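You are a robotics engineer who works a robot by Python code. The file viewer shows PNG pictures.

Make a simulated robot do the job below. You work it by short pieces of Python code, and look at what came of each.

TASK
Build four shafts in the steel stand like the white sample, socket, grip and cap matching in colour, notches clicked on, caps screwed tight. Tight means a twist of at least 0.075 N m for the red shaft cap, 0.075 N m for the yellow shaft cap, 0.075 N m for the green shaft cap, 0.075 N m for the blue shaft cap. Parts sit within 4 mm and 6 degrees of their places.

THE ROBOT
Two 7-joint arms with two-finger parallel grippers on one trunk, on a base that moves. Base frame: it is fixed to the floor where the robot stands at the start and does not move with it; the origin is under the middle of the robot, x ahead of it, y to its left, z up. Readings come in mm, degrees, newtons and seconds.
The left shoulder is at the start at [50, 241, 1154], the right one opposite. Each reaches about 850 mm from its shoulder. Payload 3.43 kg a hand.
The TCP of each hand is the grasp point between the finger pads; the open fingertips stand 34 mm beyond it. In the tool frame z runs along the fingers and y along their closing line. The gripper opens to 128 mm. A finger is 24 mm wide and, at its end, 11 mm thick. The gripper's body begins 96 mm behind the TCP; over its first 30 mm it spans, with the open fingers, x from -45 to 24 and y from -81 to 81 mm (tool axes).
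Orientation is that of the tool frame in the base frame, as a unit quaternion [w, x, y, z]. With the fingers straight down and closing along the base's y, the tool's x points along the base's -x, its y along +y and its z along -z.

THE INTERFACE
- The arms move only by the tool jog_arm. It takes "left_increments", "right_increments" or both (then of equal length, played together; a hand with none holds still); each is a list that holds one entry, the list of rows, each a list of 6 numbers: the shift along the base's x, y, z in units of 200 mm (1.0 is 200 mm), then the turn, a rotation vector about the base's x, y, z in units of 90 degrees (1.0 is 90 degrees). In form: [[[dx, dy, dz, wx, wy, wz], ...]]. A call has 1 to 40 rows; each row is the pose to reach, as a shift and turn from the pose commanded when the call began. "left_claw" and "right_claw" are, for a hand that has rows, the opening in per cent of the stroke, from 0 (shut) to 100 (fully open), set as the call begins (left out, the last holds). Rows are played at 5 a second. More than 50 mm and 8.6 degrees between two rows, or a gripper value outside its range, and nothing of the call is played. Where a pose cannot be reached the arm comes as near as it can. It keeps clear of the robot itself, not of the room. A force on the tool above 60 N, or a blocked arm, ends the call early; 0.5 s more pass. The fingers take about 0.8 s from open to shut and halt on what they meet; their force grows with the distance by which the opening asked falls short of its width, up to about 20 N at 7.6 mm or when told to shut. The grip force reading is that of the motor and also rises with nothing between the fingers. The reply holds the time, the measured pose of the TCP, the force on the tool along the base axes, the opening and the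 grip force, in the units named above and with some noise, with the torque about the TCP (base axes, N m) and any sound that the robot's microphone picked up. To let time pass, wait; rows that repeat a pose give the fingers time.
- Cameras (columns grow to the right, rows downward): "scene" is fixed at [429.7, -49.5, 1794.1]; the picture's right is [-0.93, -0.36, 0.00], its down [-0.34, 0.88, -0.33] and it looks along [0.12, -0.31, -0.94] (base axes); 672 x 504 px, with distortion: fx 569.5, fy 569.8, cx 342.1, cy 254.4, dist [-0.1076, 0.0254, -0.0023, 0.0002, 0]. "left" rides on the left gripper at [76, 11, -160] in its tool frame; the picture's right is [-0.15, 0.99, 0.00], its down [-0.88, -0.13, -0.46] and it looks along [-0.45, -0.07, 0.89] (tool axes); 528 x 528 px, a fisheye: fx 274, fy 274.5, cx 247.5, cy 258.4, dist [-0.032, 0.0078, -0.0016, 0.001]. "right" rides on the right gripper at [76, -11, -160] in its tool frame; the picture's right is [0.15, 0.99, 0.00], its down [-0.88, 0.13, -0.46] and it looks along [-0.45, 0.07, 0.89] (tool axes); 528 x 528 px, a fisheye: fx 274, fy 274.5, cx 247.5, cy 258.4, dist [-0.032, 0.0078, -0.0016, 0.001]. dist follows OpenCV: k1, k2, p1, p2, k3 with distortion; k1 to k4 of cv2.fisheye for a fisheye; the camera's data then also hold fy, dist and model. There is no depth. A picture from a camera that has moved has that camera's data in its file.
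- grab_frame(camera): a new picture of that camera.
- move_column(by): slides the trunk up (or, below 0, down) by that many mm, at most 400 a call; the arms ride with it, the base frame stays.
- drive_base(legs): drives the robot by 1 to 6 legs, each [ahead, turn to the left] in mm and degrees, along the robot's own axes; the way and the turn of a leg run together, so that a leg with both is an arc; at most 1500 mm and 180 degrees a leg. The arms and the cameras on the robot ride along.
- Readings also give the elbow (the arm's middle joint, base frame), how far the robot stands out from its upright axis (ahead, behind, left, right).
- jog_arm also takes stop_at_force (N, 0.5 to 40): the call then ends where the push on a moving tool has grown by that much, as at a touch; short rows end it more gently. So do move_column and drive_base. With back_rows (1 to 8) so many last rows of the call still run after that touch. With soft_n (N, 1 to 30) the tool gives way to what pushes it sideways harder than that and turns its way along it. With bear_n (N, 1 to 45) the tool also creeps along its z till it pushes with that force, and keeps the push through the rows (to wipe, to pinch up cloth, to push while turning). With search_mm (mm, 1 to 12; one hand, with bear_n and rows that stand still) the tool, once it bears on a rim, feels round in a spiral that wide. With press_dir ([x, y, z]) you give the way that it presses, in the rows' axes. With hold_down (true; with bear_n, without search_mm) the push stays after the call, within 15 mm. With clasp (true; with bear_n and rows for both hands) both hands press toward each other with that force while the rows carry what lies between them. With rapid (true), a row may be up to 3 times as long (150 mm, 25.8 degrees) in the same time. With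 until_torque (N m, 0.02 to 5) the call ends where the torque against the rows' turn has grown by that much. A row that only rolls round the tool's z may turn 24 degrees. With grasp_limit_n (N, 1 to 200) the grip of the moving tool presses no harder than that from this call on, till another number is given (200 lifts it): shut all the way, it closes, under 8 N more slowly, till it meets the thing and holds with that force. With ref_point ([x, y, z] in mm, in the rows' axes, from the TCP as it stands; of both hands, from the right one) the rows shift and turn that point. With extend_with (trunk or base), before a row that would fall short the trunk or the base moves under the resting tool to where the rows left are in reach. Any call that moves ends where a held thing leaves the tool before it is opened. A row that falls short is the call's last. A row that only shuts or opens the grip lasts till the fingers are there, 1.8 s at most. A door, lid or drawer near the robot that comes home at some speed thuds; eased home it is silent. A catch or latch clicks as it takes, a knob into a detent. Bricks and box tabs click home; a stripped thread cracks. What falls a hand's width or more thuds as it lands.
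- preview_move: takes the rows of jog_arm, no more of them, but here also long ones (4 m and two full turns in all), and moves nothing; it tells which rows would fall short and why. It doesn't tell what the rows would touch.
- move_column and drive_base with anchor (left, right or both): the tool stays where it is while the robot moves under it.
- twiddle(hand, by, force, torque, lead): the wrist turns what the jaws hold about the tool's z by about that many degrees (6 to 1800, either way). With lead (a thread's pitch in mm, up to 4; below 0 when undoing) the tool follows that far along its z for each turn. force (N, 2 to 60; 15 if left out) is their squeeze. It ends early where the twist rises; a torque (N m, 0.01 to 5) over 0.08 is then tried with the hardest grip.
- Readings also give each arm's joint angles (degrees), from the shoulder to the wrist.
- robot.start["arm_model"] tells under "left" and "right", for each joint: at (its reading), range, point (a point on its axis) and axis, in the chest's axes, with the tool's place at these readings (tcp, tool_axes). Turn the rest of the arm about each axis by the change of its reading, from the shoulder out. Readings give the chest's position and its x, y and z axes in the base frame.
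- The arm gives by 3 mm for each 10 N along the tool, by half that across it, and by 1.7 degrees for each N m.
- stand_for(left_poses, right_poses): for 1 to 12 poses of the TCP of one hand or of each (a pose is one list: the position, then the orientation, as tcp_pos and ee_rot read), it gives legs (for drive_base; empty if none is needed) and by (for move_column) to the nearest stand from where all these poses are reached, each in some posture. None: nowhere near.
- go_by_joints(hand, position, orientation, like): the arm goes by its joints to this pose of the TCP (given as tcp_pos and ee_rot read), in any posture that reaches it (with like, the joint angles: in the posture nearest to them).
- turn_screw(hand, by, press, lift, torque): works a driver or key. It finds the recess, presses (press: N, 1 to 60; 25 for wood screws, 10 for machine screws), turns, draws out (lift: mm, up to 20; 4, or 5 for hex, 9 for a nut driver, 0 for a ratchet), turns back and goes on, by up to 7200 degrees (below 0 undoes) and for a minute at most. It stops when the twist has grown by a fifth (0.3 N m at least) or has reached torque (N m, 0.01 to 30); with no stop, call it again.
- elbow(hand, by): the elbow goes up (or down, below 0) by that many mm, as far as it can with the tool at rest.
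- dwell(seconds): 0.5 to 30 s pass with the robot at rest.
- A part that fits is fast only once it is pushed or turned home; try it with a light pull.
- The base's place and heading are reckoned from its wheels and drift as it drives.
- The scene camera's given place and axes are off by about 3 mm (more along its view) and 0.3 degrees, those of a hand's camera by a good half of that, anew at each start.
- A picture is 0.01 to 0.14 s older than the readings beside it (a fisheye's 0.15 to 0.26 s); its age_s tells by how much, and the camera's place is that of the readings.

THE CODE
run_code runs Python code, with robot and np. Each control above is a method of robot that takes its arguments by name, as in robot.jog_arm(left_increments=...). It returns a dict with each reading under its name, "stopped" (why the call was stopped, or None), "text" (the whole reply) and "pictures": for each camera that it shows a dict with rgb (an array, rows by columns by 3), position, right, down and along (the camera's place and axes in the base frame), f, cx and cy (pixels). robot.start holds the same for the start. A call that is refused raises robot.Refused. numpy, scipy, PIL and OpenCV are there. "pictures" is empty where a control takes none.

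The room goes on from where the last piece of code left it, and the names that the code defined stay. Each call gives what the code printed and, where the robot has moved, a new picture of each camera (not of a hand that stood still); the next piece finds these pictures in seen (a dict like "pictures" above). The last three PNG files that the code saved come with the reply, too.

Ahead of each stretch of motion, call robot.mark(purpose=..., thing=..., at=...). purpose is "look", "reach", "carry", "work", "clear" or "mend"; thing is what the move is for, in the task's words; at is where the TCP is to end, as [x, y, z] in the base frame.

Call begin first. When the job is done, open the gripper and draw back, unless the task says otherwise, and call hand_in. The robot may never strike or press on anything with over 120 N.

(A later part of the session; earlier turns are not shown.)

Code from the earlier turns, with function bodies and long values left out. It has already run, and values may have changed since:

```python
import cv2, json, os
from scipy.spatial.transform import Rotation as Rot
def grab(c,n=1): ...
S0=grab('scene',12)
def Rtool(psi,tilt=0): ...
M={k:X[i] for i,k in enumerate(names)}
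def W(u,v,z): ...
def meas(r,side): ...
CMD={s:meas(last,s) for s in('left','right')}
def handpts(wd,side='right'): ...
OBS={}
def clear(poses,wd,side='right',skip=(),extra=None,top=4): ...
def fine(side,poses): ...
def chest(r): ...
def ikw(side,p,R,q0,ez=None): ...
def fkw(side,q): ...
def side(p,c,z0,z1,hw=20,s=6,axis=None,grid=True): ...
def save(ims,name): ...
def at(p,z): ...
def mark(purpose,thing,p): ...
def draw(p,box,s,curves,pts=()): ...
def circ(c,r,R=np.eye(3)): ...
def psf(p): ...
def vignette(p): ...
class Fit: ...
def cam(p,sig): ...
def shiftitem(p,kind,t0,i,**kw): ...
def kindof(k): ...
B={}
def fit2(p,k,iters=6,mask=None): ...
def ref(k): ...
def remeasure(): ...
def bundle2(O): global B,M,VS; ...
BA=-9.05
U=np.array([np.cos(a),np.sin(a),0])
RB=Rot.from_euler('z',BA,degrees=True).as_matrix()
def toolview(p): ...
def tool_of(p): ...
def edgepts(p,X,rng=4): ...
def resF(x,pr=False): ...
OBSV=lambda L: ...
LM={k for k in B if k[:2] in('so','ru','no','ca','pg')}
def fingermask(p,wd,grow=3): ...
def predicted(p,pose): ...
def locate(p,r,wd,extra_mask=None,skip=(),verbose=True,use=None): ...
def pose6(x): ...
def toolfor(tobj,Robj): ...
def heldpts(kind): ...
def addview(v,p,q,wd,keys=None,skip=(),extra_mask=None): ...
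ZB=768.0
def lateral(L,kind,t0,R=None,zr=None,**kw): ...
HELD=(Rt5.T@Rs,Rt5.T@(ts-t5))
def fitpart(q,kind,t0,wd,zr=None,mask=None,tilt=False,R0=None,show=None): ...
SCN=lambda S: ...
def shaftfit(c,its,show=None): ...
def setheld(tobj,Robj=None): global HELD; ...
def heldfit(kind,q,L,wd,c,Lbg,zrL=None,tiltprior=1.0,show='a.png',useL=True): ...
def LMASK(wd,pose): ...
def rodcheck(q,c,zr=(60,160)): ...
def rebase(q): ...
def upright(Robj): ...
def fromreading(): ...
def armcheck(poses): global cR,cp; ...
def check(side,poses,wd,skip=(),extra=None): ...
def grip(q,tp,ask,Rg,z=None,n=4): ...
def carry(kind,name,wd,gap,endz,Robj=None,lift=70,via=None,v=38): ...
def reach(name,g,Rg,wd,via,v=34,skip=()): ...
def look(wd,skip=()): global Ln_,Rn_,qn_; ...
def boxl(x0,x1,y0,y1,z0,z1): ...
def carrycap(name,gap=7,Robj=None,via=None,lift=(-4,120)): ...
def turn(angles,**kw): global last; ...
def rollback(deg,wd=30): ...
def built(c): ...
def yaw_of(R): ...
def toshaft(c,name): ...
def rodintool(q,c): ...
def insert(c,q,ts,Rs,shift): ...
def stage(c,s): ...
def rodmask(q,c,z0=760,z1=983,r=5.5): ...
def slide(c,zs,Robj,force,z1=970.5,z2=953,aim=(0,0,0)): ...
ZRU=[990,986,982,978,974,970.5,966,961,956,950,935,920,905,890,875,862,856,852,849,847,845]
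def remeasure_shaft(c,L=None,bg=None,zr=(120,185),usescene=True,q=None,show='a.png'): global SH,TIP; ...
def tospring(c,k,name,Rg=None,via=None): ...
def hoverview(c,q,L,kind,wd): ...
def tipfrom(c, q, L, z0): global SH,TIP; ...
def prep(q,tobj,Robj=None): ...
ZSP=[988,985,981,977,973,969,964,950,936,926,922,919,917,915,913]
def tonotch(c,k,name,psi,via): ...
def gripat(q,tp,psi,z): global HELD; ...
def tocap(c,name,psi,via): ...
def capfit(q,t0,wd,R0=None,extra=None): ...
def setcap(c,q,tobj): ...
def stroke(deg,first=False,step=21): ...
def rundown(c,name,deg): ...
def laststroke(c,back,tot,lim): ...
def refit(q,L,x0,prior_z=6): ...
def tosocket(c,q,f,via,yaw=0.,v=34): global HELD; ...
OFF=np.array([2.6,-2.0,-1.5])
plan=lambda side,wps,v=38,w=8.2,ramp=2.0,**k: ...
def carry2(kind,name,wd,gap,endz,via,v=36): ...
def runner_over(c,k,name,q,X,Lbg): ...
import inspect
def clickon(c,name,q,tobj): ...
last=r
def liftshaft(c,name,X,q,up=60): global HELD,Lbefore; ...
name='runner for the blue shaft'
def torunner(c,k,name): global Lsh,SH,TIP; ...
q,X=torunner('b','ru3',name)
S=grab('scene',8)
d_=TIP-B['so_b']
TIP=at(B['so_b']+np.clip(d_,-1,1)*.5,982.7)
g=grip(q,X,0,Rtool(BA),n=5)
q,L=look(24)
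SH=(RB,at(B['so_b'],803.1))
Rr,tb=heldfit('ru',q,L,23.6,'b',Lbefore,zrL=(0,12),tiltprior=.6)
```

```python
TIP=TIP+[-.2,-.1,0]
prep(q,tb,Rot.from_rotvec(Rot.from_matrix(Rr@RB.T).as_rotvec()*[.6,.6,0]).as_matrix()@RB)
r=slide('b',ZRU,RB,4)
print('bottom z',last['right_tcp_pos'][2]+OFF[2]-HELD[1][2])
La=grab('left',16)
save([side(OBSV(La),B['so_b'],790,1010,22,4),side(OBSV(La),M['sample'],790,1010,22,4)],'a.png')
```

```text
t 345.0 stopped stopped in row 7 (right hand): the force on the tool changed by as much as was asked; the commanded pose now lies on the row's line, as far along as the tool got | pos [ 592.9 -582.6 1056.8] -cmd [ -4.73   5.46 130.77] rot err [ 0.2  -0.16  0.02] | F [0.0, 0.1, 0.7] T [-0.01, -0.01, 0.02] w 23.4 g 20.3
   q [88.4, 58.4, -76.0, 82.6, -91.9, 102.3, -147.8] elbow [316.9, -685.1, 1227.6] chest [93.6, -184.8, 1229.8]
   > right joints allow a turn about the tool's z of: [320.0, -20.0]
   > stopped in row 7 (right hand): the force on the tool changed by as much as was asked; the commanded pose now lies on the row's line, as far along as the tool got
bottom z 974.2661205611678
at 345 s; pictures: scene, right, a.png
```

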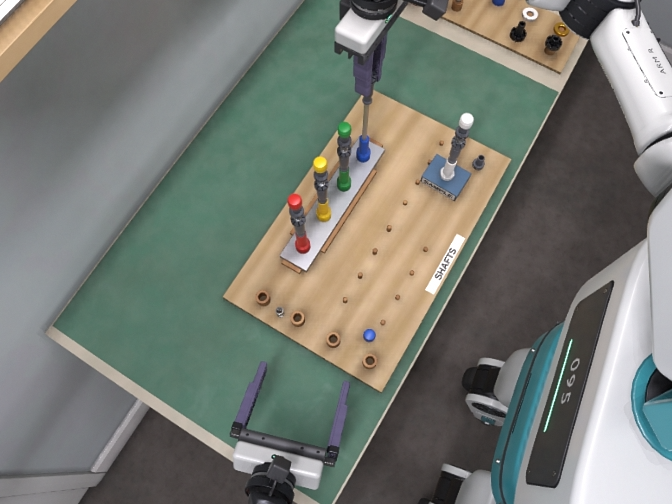

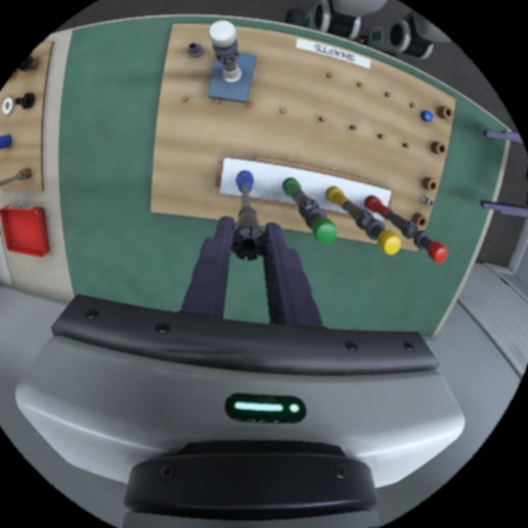

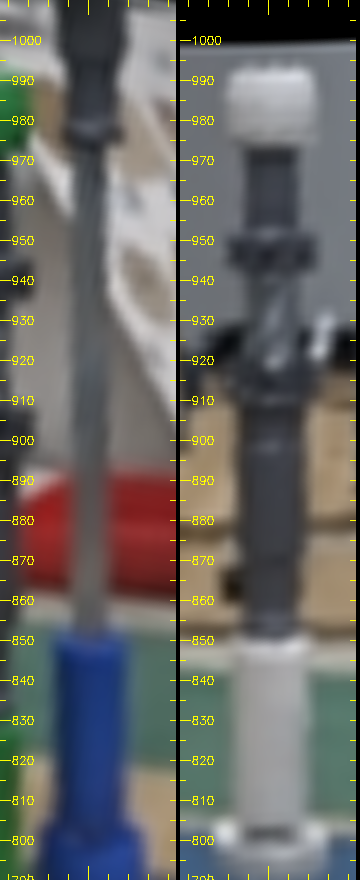

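```python
q,L=look(24)
dr=rodcheck(q,'b',zr=(60,150))
Rr,tb=heldfit('ru',q,L,23.6,'b',Lbefore,zrL=(0,30),tiltprior=.6)
print(tb-B['so_b'])
save([draw(q,(225,185,275,265),11,[circ(tb,7.5),circ(tb+68*Rr[:,2],12),circ(tb+68*Rr[:,2],5),circ(TIP-[0,0,30],4.6),circ(TIP-[0,0,10.5],4.6),circ(at(B['so_b'],849),9.1)]),side(OBSV(L),B['so_b'],940,1015,20,11)],'b.png')
```

```text
located 6 rms 0.20 true [ 595.9  -586.15 1054.22] true-read [ 3.   -3.55 -2.58] true-cmd [ 3.   -3.55 -2.58] rot-cmd [ 0.02 -0.03  0.04]
rod seen off by [-0.    0.44 -0.  ] [7.]
ru [-0.26  0.21  0.22 -0.29 -0.24] [0.17 0.09 0.33 0.18 0.22] [5.2 9.7] 
 bottom-tip [-1.12  1.69 -9.29] tilt [-0.43  0.07]
[ -1.44   2.09 172.28]
at 345 s; pictures: a.png, b.png
```

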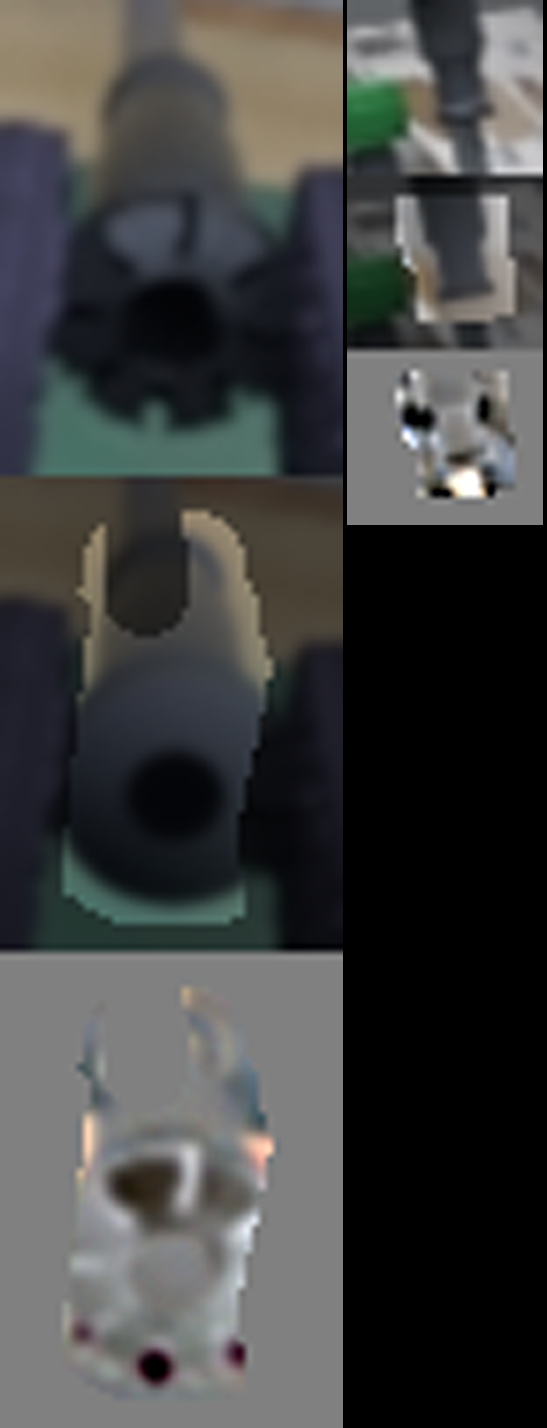

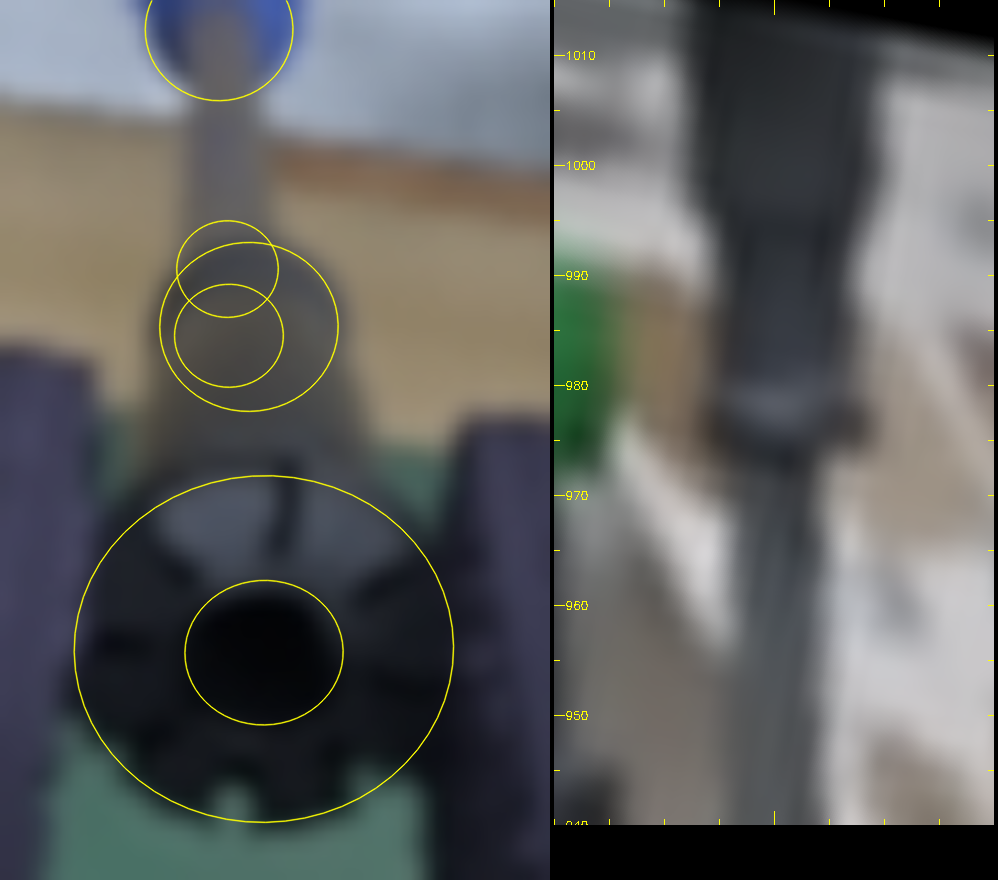

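```python
TIP=at(B['so_b'],982.7)+[-.4,.45,0]
prep(q,tb,Rr)
mark('mend',name,at(B['so_b'],932))
r=slide('b',[974.2,973.6,972,969.5,966,961,956,950,935,920,905,890,875,862,856,852,849,847,845],RB,4)
print('bottom z',last['right_tcp_pos'][2]+OFF[2]-HELD[1][2])
La=grab('left',16)
save([side(OBSV(La),B['so_b'],790,1010,22,4),side(OBSV(La),M['sample'],790,1010,22,4)],'a.png')
```

```text
t 351.9 stopped stopped in row 19 (right hand): the force on the tool changed by as much as was asked; the commanded pose now lies on the row's line, as far along as the tool got | pos [ 595.5 -585.6  932.6] -cmd [-2.45  2.73  6.79] rot err [-0.17 -0.05  0.13] | F [-0.3, 0.9, 0.8] T [0.0, -0.04, -0.02] w 23.4 g 20.1
   q [75.4, 58.0, -79.5, 81.3, -96.7, 87.3, -149.0] elbow [313.0, -681.1, 1188.8] chest [93.7, -184.9, 1229.9]
   > right joints allow a turn about the tool's z of: [320.0, -20.0]
   > stopped in row 19 (right hand): the force on the tool changed by as much as was asked; the commanded pose now lies on the row's line, as far along as the tool got
bottom z 850.2851524384148
at 352 s; pictures: scene, right, a.png
```

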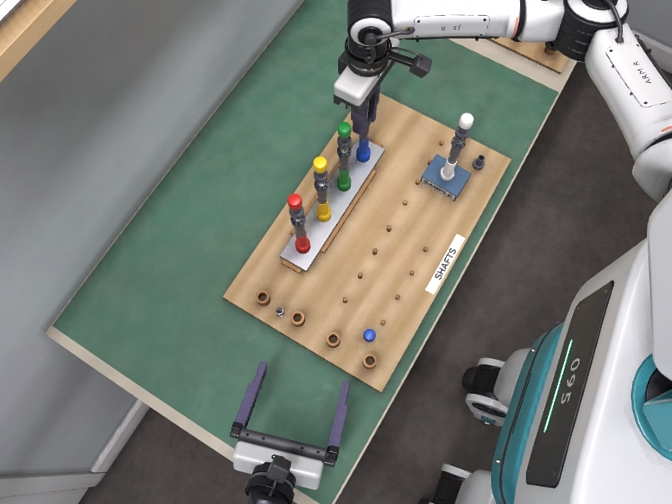

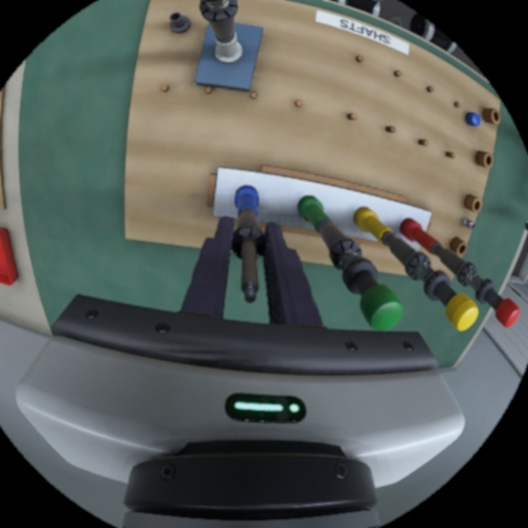

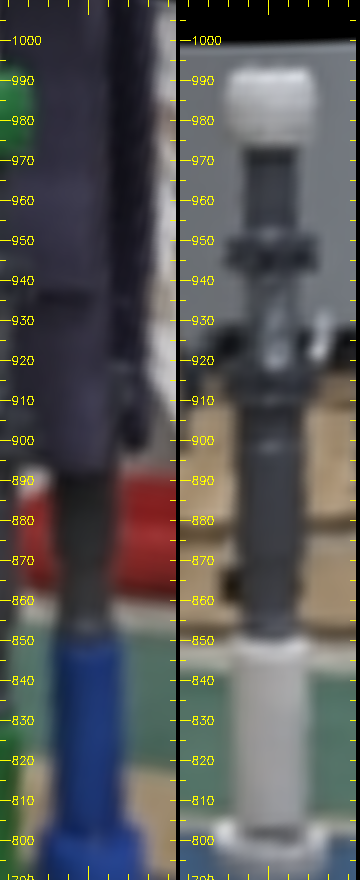

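```python
from scipy.spatial import cKDTree
def leftgap(ps,wd):
    tl,Rl=meas(last,'left'); HL=np.vstack(list(handpts(128,'left').values()))@Rl.T+tl; T=cKDTree(HL)
    H=np.vstack(list(handpts(wd).values())); return min(T.query(H@R.T+p)[0].min() for p,R in ps)
stage('b',1); p0,R0_=fromreading(); g=at(B['spD'],809); Rg=Rtool(BA)
via=[(p0-68*U+[0,0,2],R0_,35),(W(612,-200,915),Rg,45),(at(g,870),Rg,30)]
ps=[CMD['right']]+plan('right',via+[(g,Rg)],v=34)
print(check('right',ps,30),leftgap(ps,30))
```

```text
19 rows [(('sh_b', 'finger'), (1.9, 4)), (('spD', 'finger'), (7.8, 56)), (('ho_r', 'finger'), (11.3, 53)), (('ho_g', 'finger'), (16.9, 56))]
every row is in reach
arm (53, 'sh_r', 18) joint margin 23 end q [  68.    8.  -88.   60. -109.   78. -118.] elbow [ 427. -454. 1113.]
True 55.417234759332175
at 352 s; pictures: scene
```

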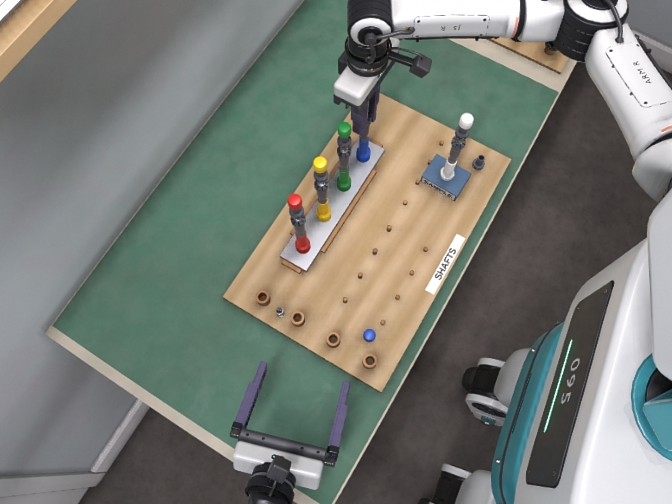

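```python
name='spring for the blue shaft'
q,L,tp=tospring('b','spD',name,via=via)
print(tp-B['spD'])
save([side(OBSV(L),B['so_b'],790,1010,22,4)],'a.png')
```

```text
20 rows [(('sh_b', 'finger'), (3.9, 5)), (('spD', 'finger'), (9.8, 59)), (('ho_r', 'finger'), (12.1, 56)), (('ho_g', 'finger'), (17.6, 56))]
every row is in reach
arm (53, 'sh_r', 19) joint margin 23 end q [  68.    8.  -88.   60. -109.   78. -118.] elbow [ 427. -454. 1113.]
t 356.7 stopped None | pos [ 618.7 -233.4  811.2] -cmd [-2.55  0.79  2.2 ] rot err [ 0.12  0.11 -0.01] | F [0.0, 1.2, -0.1] T [0.02, 0.02, 0.03] w 34.6 g 0.0
   q [68.3, 8.1, -88.4, 60.4, -108.1, 78.3, -118.0] elbow [428.3, -458.8, 1109.9] chest [93.7, -184.6, 1226.5]
   > right joints allow a turn about the tool's z of: [310.0, -50.0]
located 1 rms 0.02 true [ 620.89 -234.01  809.74] true-read [ 2.19 -0.61 -1.46] true-cmd [-0.36  0.18  0.74] rot-cmd [ 0.14  0.11 -0.02]
[ 0.04 -0.47] [3.8]
in tool [-0.6  -0.66 41.74]
[ 0.04 -0.47 -0.44]
at 357 s; pictures: scene, right, b.png, a.png
```

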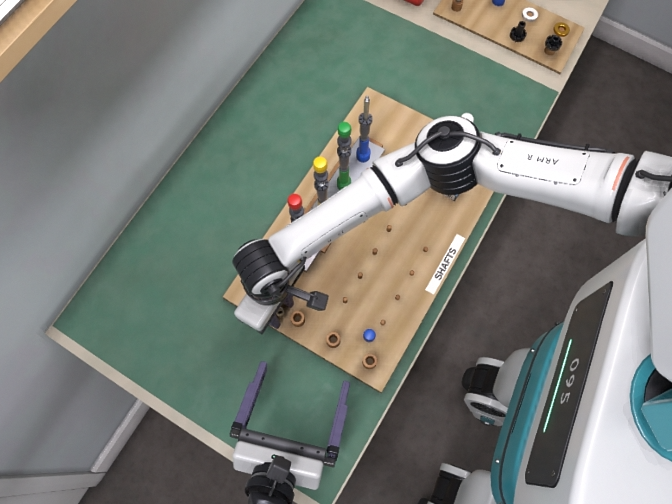

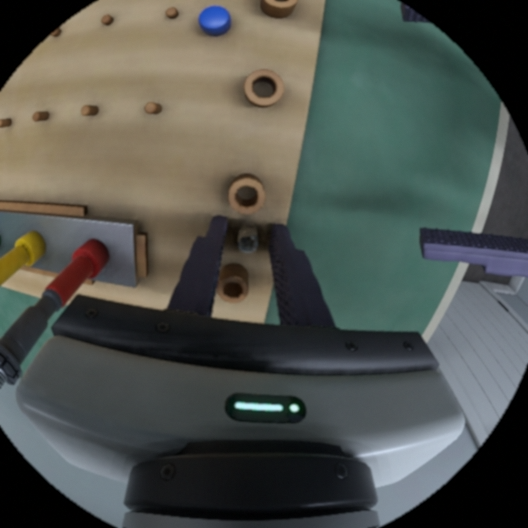

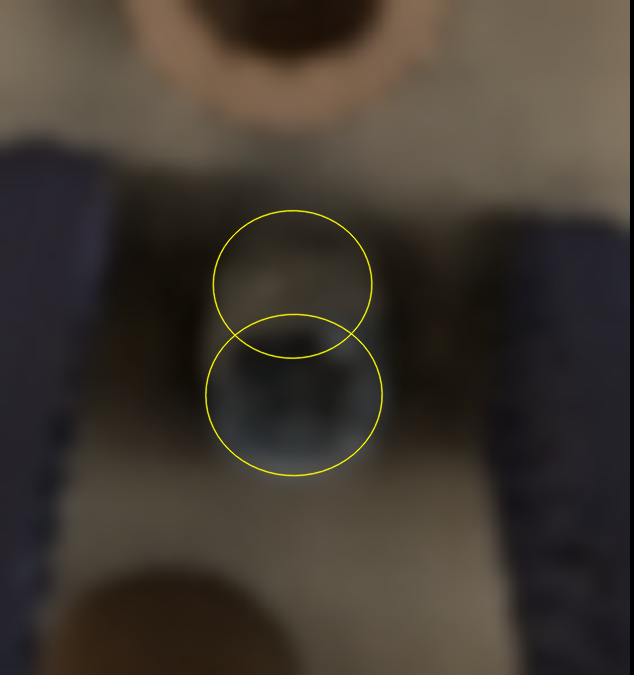

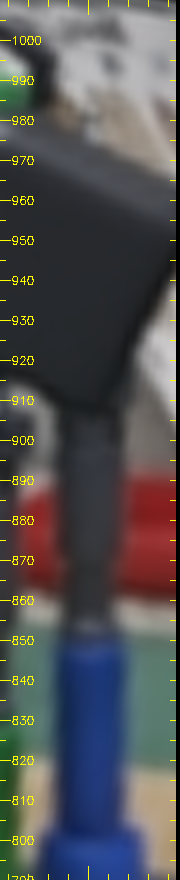

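```python
g=grip(q,tp,0,Rtool(BA),z=807,n=5)
assert 11<last['right_gripper_width']<15.5 and last['right_grasp_force']>17
setheld(at(tp,ZB)); OBS.pop('spD')
TIP=at(B['so_b'],982.7)+[-.2,.3,0]
carry2('sp',name,14,10,957,[(g+[0,0,105],Rtool(BA),40),(W(618,-240,1000),Rtool(BA),60),(W(622,-450,1042),Rtool(BA),45)])
q,L=look(14); ts=hoverview('b',q,L,'sp',13)
```

```text
t 357.8 stopped None | pos [ 619.1 -234.3  808. ] -cmd [-2.19  0.36  1.  ] rot err [ 0.01  0.11 -0.13] | F [-0.8, 0.2, -0.7] T [-0.03, 0.03, 0.0] w 12.9 g 19.7
   q [68.1, 8.2, -88.5, 60.3, -108.2, 78.0, -118.1] elbow [426.5, -456.2, 1111.3] chest [93.7, -184.6, 1226.5]
   > right joints allow a turn about the tool's z of: [310.0, -50.0]
20 rows [(('sh_b', 'held'), (9.5, 59)), (('ho_r', 'finger'), (9.6, 0)), (('sh_b', 'finger'), (14.4, 59)), (('ho_r', 'held'), (15.1, 0))]
every row is in reach
arm (54, 'sh_r', 0) joint margin 12 end q [  85.   59.  -75.   83.  -94.  100. -148.] elbow [ 314. -684. 1216.]
t 362.1 stopped None | pos [ 594.2 -586.8 1031.8] -cmd [-1.98  0.83  0.1 ] rot err [ 0.01  0.11 -0.13] | F [-0.2, 0.1, -0.3] T [0.0, 0.04, -0.01] w 12.9 g 20.2
   q [84.2, 58.5, -74.1, 83.2, -94.4, 100.6, -148.0] elbow [318.2, -684.2, 1214.0] chest [93.7, -184.5, 1226.5]
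   > right joints allow a turn about the tool's z of: [320.0, -20.0]
located 6 rms 0.10 true [ 596.91 -589.7  1030.02] true-read [ 2.71 -2.9  -1.78] true-cmd [ 0.73 -2.07 -1.68] rot-cmd [ 0.05  0.1  -0.01]
bottom-tip [ 0.66 -2.04  8.32]
at 362 s; pictures: scene, right, b.png
```

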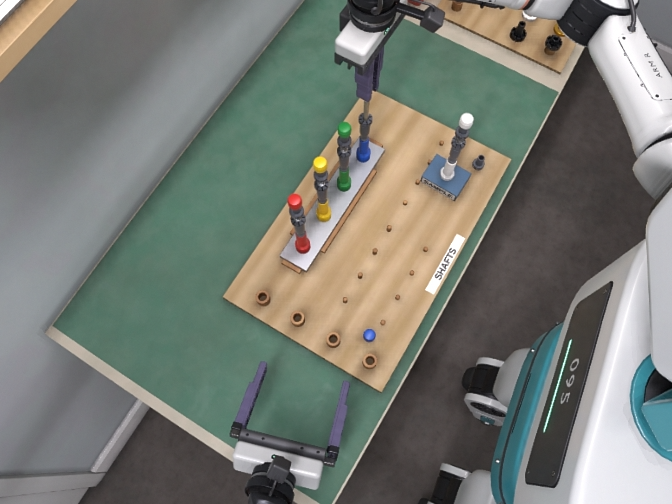

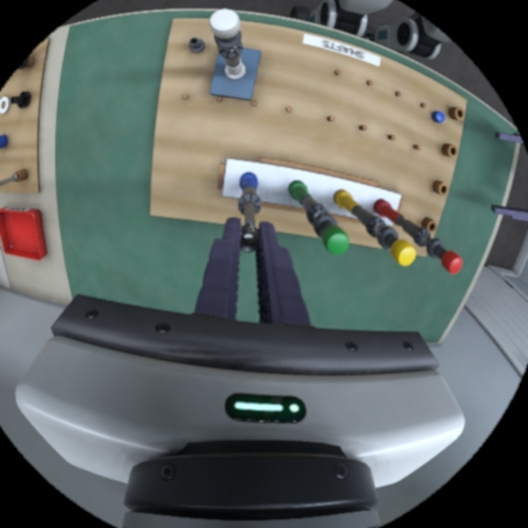

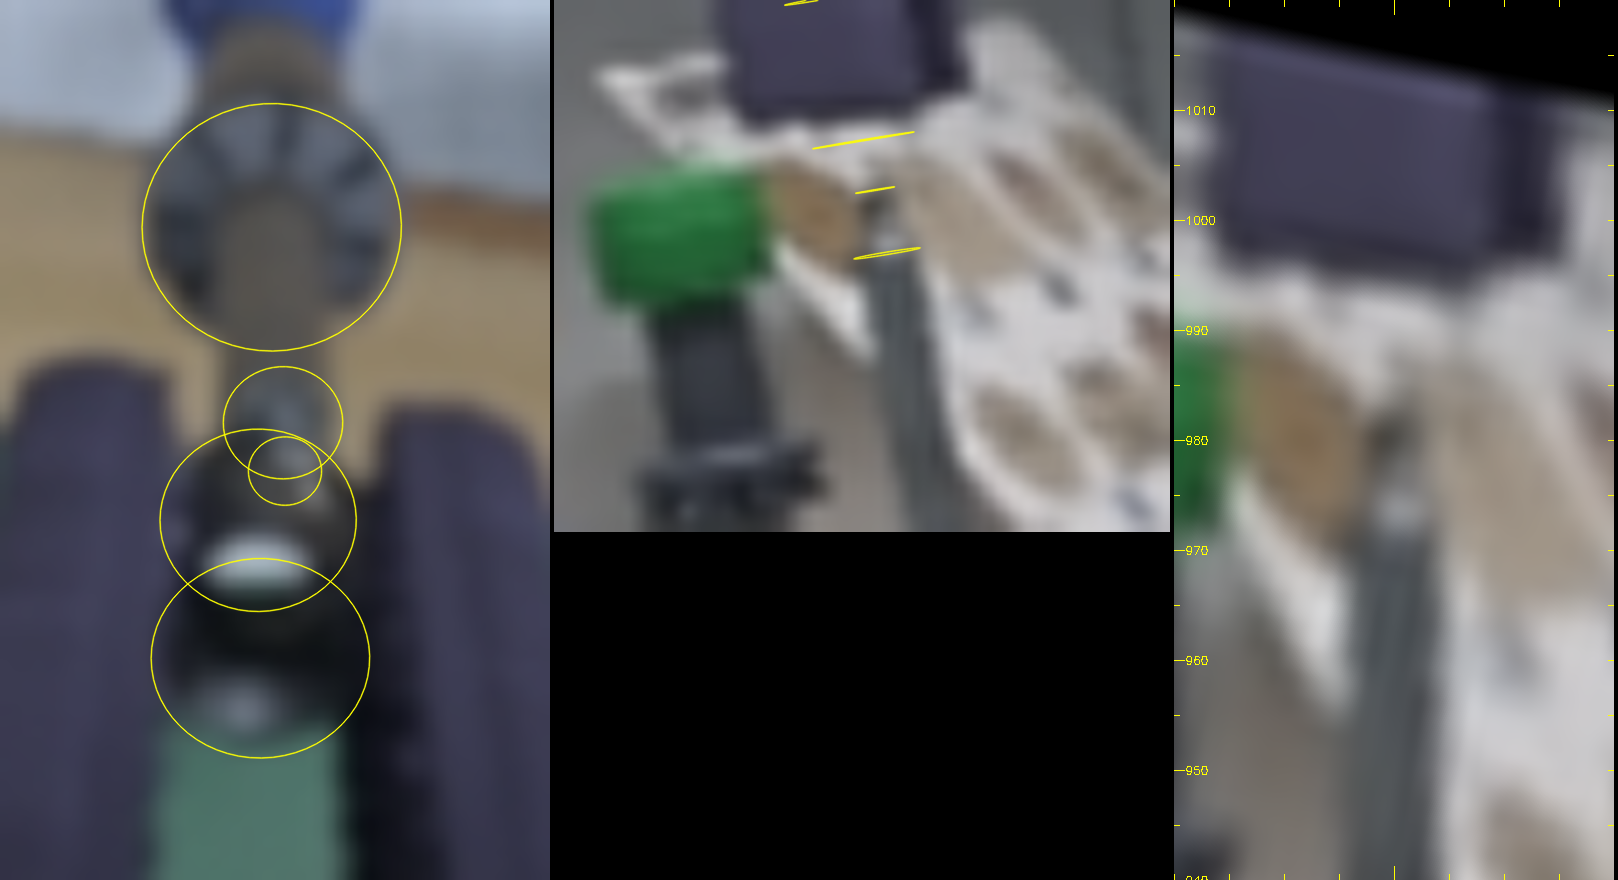

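```python
TIP=TIP+[0,-.55,0]
prep(q,ts+[.4,.1,0])
r=slide('b',ZSP,RB,3)
print('bottom z',last['right_tcp_pos'][2]+OFF[2]-HELD[1][2])
La=grab('left',16)
save([side(OBSV(La),B['so_b'],790,1010,22,4),side(OBSV(La),M['sample'],790,1010,22,4)],'a.png')
```

```text
t 364.0 stopped stopped in row 7 (right hand): the force on the tool changed by as much as was asked; the commanded pose now lies on the row's line, as far along as the tool got | pos [ 591.4 -585.6 1012.7] -cmd [-4.58  2.43 60.7 ] rot err [ 0.01  0.11 -0.13] | F [0.3, -0.3, 0.4] T [-0.01, -0.02, 0.01] w 12.9 g 19.7
   q [82.1, 59.0, -74.6, 84.2, -94.9, 98.3, -147.5] elbow [314.7, -684.1, 1207.6] chest [93.6, -184.5, 1226.5]
   > right joints allow a turn about the tool's z of: [320.0, -20.0]
   > stopped in row 7 (right hand): the force on the tool changed by as much as was asked; the commanded pose now lies on the row's line, as far along as the tool got
bottom z 972.2006425251981
at 364 s; pictures: scene, right, a.png
```

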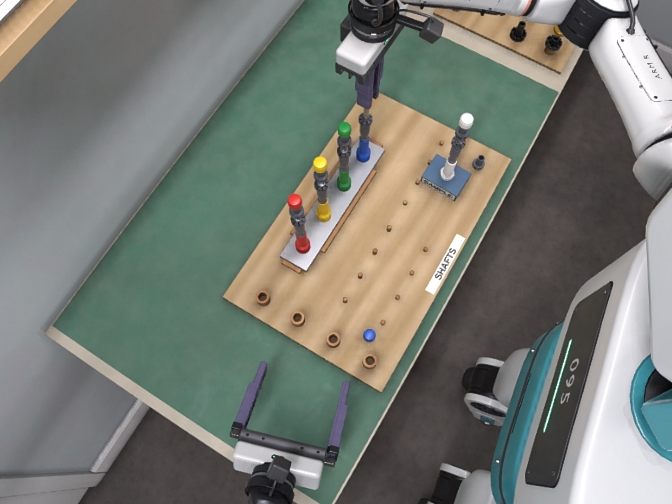

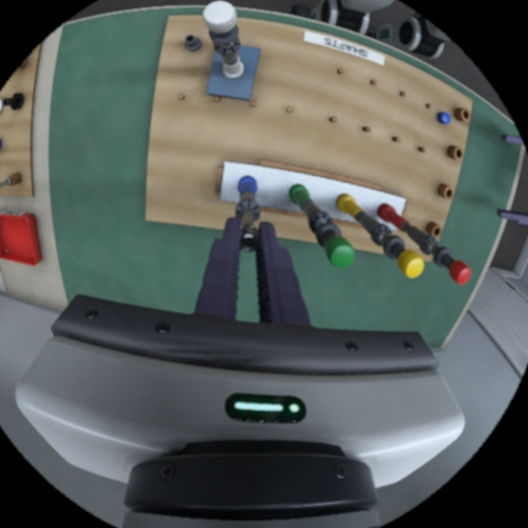

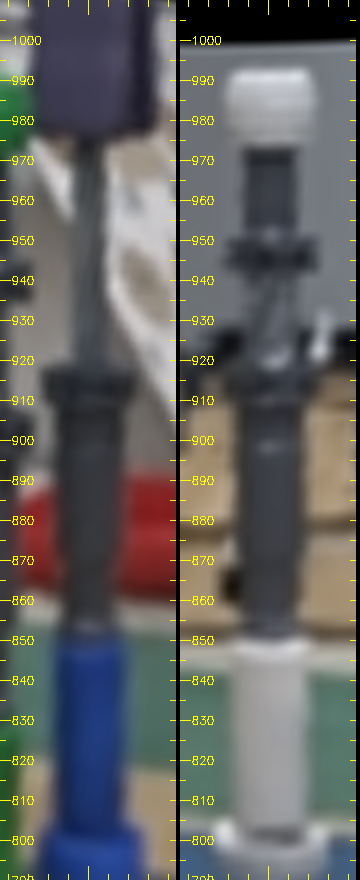

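```python
q,L=look(14); t,R=tool_of(q); ts=t+R@HELD[1]; print(ts-TIP, ts-B['so_b'])
save([draw(q,(225,185,275,265),11,[circ(ts,7),circ(ts+[0,0,24],7),circ(TIP-[0,0,40],4.6),circ(TIP-[0,0,10.5],4.6),circ(at(B['so_b'],917.5),12.2)]),draw(q,(225,185,275,265),11,[]),side(OBSV(L),B['so_b'],900,1000,20,9)],'b.png')
```

```text
located 6 rms 0.10 true [ 594.69 -587.92 1010.77] true-read [ 3.29 -2.32 -1.93] true-cmd [ 3.29 -2.32 -1.93] rot-cmd [ 0.04 -0.03  0.06]
[ -1.15   0.39 -10.93] [ -1.35   0.14 170.64]
at 364 s; pictures: b.png
```

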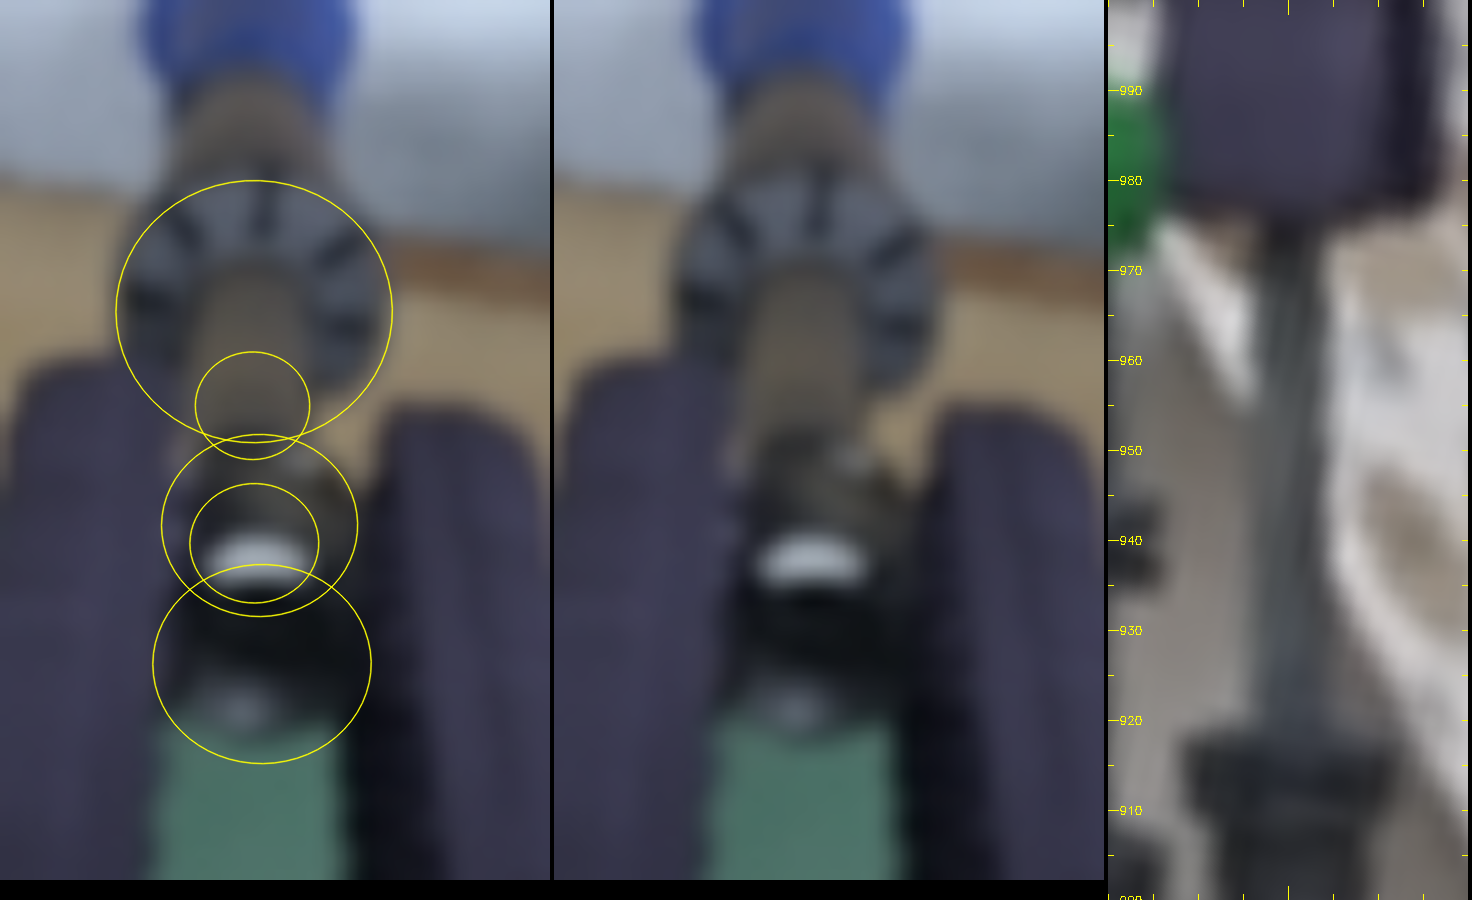

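```python
TIP=at(B['so_b'],982.7)+[-.2,-.5,0]
prep(q,ts+[-.1,.1,0])
mark('mend',name,at(B['so_b'],957))
r=slide('b',[972.8,972.3,970.5,968,964,950,936,926,922,919,917,915,913],RB,3)
print('bottom z',last['right_tcp_pos'][2]+OFF[2]-HELD[1][2])
La=grab('left',16)
save([side(OBSV(La),B['so_b'],790,1010,22,4),side(OBSV(La),M['sample'],790,1010,22,4)],'a.png')
```

```text
t 368.3 stopped stopped in row 13 (right hand): the force on the tool changed by as much as was asked; the commanded pose now lies on the row's line, as far along as the tool got | pos [ 595.6 -584.8  956.7] -cmd [-0.48  3.33  4.7 ] rot err [ 0.01  0.11 -0.01] | F [0.2, 0.2, 0.8] T [-0.04, 0.02, 0.02] w 12.9 g 19.8
   q [76.3, 58.7, -76.2, 83.4, -97.3, 91.3, -148.0] elbow [310.8, -683.4, 1189.0] chest [93.7, -184.5, 1226.5]
   > right joints allow a turn about the tool's z of: [320.0, -20.0]
   > stopped in row 13 (right hand): the force on the tool changed by as much as was asked; the commanded pose now lies on the row's line, as far along as the tool got
bottom z 916.2004118087083
at 368 s; pictures: scene, right, a.png
```

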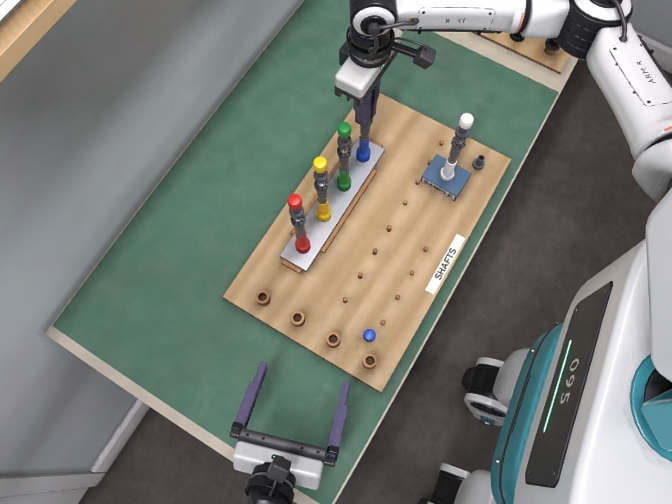

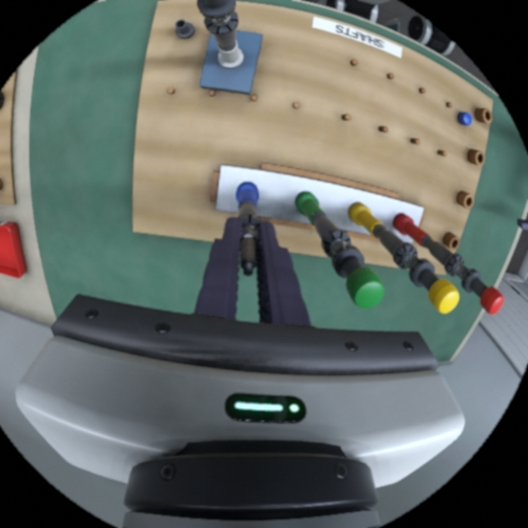

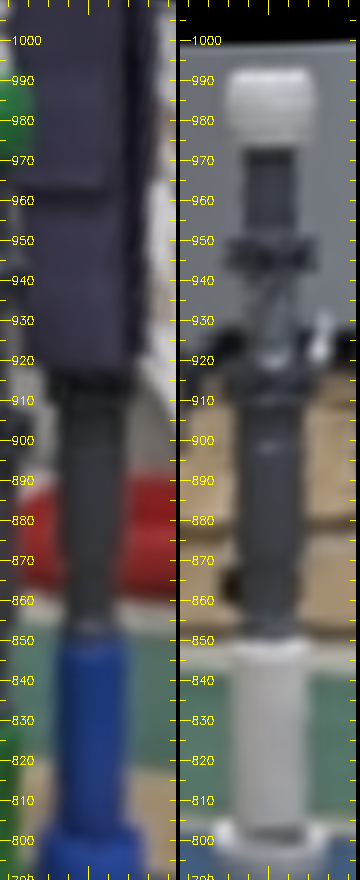

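```python
stage('b',2); p0,R0_=fromreading()
for psi in(-10,-25,-40,-85,-92,-97,-105,-115,-125,-140):
    g=at(B['noA'],814.5); Rg=Rtool(psi)
    via=[(p0-52*U+[0,0,2],R0_,30),(W(570,-605,960),Rtool(BA+(psi-BA)*.6),50)]
    ps=[CMD['right']]+plan('right',via+[(at(g,935),Rg,25),(g,Rg)],v=36)
    print(psi,len(ps),clear(fine('right',ps),30,top=5))
```

```text
-10 15 [(('sh_b', 'finger'), (3.5, 2)), (('sample', 'body'), (4.3, 31)), (('noA', 'finger'), (5.3, 44)), (('block', 'finger'), (8.4, 44)), (('sample', 'finger'), (19.8, 26))]
-25 15 [(('sample', 'body'), (-9.8, 44)), (('sh_b', 'finger'), (3.5, 2)), (('noA', 'finger'), (5.2, 44)), (('block', 'finger'), (7.5, 44)), (('sample', 'finger'), (19.8, 24))]
-40 15 [(('sample', 'body'), (-8.2, 44)), (('sh_b', 'finger'), (3.5, 2)), (('noA', 'finger'), (5.2, 44)), (('block', 'finger'), (6.6, 44)), (('sample', 'finger'), (18.5, 25))]
-85 19 [(('sh_b', 'finger'), (3.5, 2)), (('noA', 'finger'), (5.2, 56)), (('block', 'finger'), (16.7, 56)), (('sample', 'body'), (17.2, 56)), (('sh_g', 'finger'), (25.5, 0))]
-92 19 [(('sh_b', 'finger'), (3.5, 2)), (('noA', 'finger'), (5.2, 56)), (('block', 'finger'), (19.6, 55)), (('sample', 'body'), (22.9, 49)), (('sh_g', 'finger'), (25.5, 0))]
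-97 20 [(('sh_b', 'finger'), (3.5, 2)), (('noA', 'finger'), (5.2, 59)), (('block', 'finger'), (21.6, 58)), (('sample', 'body'), (22.9, 59)), (('sh_g', 'finger'), (25.5, 0))]
-105 21 [(('sh_b', 'finger'), (3.5, 2)), (('noA', 'finger'), (5.3, 62)), (('sample', 'cam'), (17.4, 62)), (('sample', 'body'), (22.9, 55)), (('block', 'finger'), (24.7, 62))]
-115 22 [(('sh_b', 'finger'), (3.5, 2)), (('sample', 'cam'), (4.7, 65)), (('noA', 'finger'), (5.3, 65)), (('sample', 'body'), (22.9, 65)), (('block', 'finger'), (23.3, 65))]
-125 24 [(('sample', 'cam'), (-8.9, 71)), (('sh_b', 'finger'), (3.5, 2)), (('noA', 'finger'), (5.3, 71)), (('block', 'finger'), (20.5, 71)), (('sample', 'body'), (22.8, 64))]
-140 25 [(('sample', 'cam'), (-10.0, 74)), (('sh_b', 'finger'), (3.5, 2)), (('noA', 'finger'), (5.4, 74)), (('block', 'finger'), (15.5, 74)), (('sample', 'body'), (22.8, 67))]
at 368 s; pictures: none, as the robot has not moved
```

```python
psi=-96; g=at(B['noA'],814.5); Rg=Rtool(psi)
via=[(p0-52*U+[0,0,2],R0_,30),(W(570,-605,960),Rtool(BA+(psi-BA)*.55),50)]
ps=[CMD['right']]+plan('right',via+[(at(g,935),Rg,25),(g,Rg)],v=36)
print(check('right',ps,32))
# elbow / forearm against robot body and sample along the path
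cp,cR=chest(last); q_=np.array(last['right_joint angles'],float)
for i,(p,R) in enumerate(ps):
    q_,e_=ikw('right',p-OFF,R,q_); pts=fkw('right',q_)[2]
    if i%3==0 or i==len(ps)-1: print(i,p.round(),q_.round(),pts[3].round(),pts[5].round())
```

```text
20 rows [(('sh_b', 'finger'), (3.9, 0)), (('noA', 'finger'), (5.8, 59)), (('block', 'finger'), (21.0, 59)), (('sample', 'body'), (22.8, 52))]
every row is in reach
arm (31, 'sample', 19) joint margin 24 end q [  58.   93.  -95.  112. -104.   56.  -62.] elbow [ 138. -737. 1223.]
True
0 [ 598. -587.  955.] [  76.   58.  -76.   83.  -97.   91. -148.] [ 312. -683. 1189.] [ 596. -585. 1193.]
3 [ 540. -592.  957.] [  74.   69.  -76.   98.  -96.   90. -140.] [ 262. -710. 1196.] [ 538. -590. 1195.]
6 [ 502. -640.  959.] [  73.   79.  -76.  101.  -94.   88. -123.] [ 212. -728. 1208.] [ 499. -639. 1196.]
9 [ 459. -675.  956.] [  71.   88.  -77.  105.  -92.   85. -104.] [ 164. -736. 1222.] [ 457. -673. 1193.]
12 [ 404. -670.  943.] [ 69.  98. -80. 116. -92.  79. -79.] [ 114. -736. 1239.] [ 401. -668. 1180.]
15 [ 375. -663.  879.] [ 63.  99. -88. 118. -98.  66. -64.] [ 109. -735. 1241.] [ 373. -661. 1117.]
18 [ 375. -663.  816.] [  58.   93.  -94.  112. -104.   56.  -62.] [ 137. -737. 1224.] [ 373. -661. 1053.]
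19 [ 375. -663.  814.] [  58.   93.  -95.  112. -104.   56.  -62.] [ 138. -737. 1223.] [ 373. -661. 1052.]
at 368 s; pictures: scene
```

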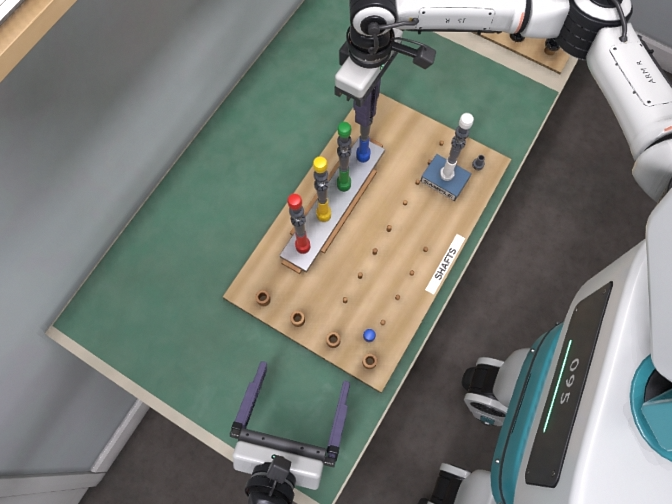

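```python
name='notch for the blue shaft'
q,L,tp=tonotch('b','noA',name,psi,via)
```

```text
20 rows [(('sh_b', 'finger'), (3.5, 2)), (('noA', 'finger'), (5.2, 59)), (('block', 'finger'), (21.2, 59)), (('sample', 'body'), (22.8, 52))]
every row is in reach
arm (31, 'sample', 19) joint margin 24 end q [  58.   93.  -95.  112. -104.   56.  -62.] elbow [ 138. -737. 1223.]
t 373.1 stopped None | pos [ 372.1 -661.3  816.7] -cmd [-3.38  1.67  2.2 ] rot err [-0.08  0.09  0.09] | F [-1.0, 0.6, 0.1] T [-0.02, 0.0, 0.02] w 30.0 g 0.2
   q [54.2, 93.5, -90.3, 112.7, -103.6, 56.3, -61.6] elbow [136.1, -737.4, 1223.4] chest [94.2, -184.9, 1225.2]
   > right joints allow a turn about the tool's z of: [230.0, -110.0]
located 2 rms 0.05 true [ 375.44 -663.48  815.8 ] true-read [ 3.34 -2.18 -0.9 ] true-cmd [-0.04 -0.51  1.3 ] rot-cmd [-0.1   0.07  0.12]
[0.42 0.73] [3.5]
in tool [ 1.37  0.37 47.79]
at 373 s; pictures: scene, right, b.png
```

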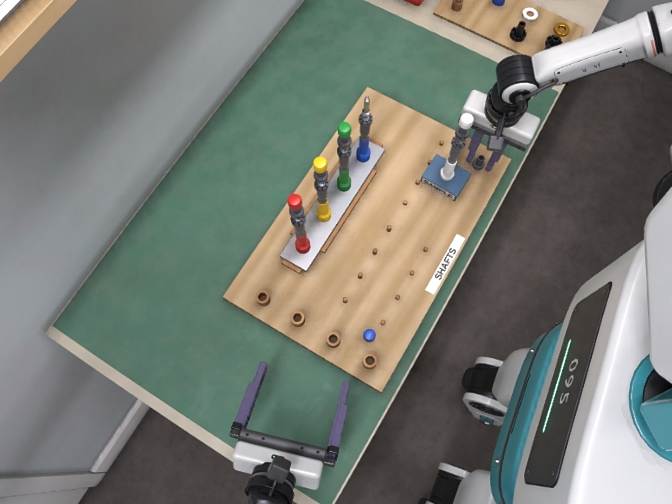

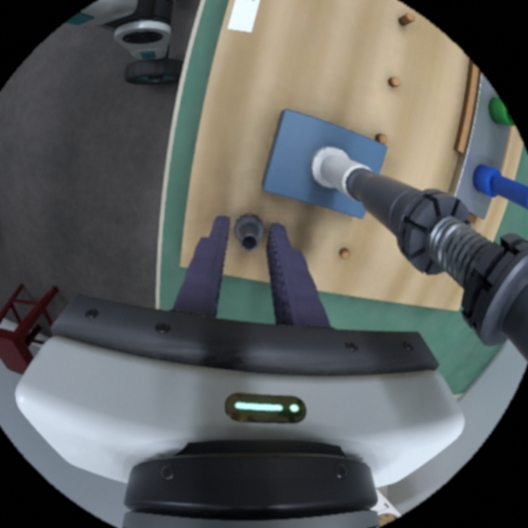

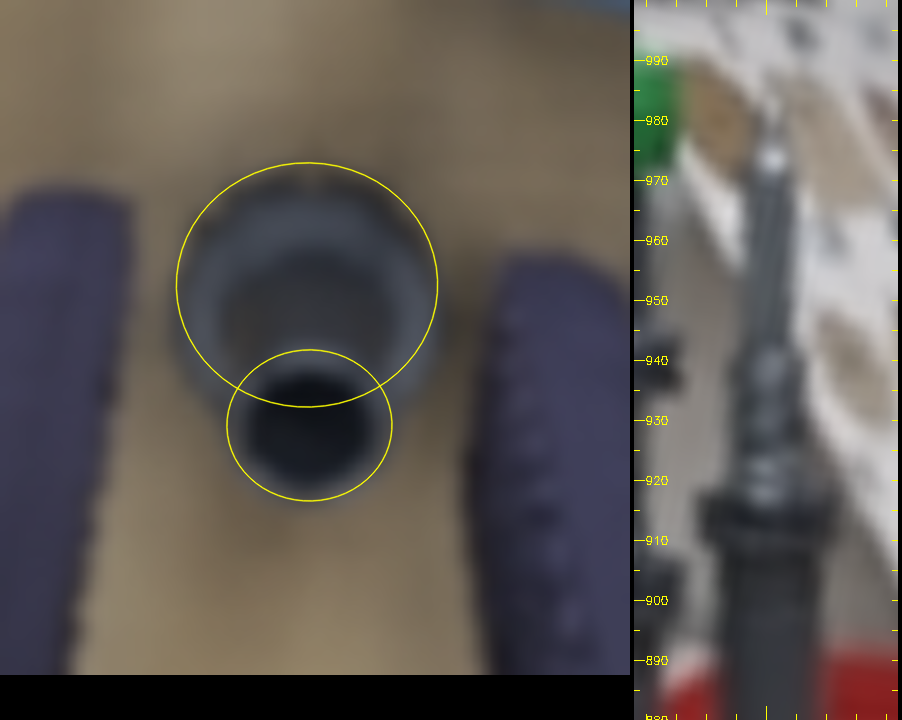

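```python
g=gripat(q,tp,psi,814.5); assert 11<last['right_gripper_width']<14.5 and last['right_grasp_force']>17
OBS.pop('noA'); TIP=at(B['so_b'],982.7)+[-.5,-.3,0]
carry2('no',name,13,10,988,[(at(g,945),Rtool(psi),35),(W(570,-590,1045),Rtool(-50),60)])
q,L=look(13); ts=hoverview('b',q,L,'no',12.5)
```

```text
t 373.9 stopped None | pos [ 372.  -659.9  815.8] -cmd [-3.76  2.58  1.3 ] rot err [-0.08  0.09  0.09] | F [0.1, -1.1, 0.0] T [-0.02, 0.0, 0.02] w 13.0 g 19.9
   q [54.1, 93.5, -90.4, 112.8, -103.8, 56.1, -61.3] elbow [135.4, -737.8, 1224.7] chest [94.2, -185.0, 1225.2]
   > right joints allow a turn about the tool's z of: [230.0, -110.0]
21 rows [(('sh_b', 'held'), (11.3, 62)), (('block', 'finger'), (21.4, 0)), (('sh_b', 'finger'), (21.6, 62)), (('sample', 'body'), (22.3, 6))]
every row is in reach
arm (33, 'sample', 0) joint margin 8 end q [  80.   58.  -66.   83.  -97.  105. -148.] elbow [ 318. -681. 1202.]
t 378.3 stopped None | pos [ 591.4 -585.3 1040.2] -cmd [-4.48  2.93  1.2 ] rot err [-0.03 -0.34 -0.35] | F [0.9, -0.4, -0.4] T [0.02, -0.02, -0.01] w 13.0 g 19.8
   q [82.7, 58.5, -69.6, 84.1, -95.6, 103.3, -147.3] elbow [317.2, -685.7, 1206.3] chest [94.5, -185.2, 1224.4]
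   > right joints allow a turn about the tool's z of: [320.0, -20.0]
located 6 rms 0.13 true [ 594.66 -587.36 1039.76] true-read [ 3.26 -2.06 -0.44] true-cmd [-1.22  0.88  0.76] rot-cmd [ 0.05 -0.36 -0.27]
bottom-tip [-0.93  0.92 10.76]
at 378 s; pictures: scene, right, b.png
```

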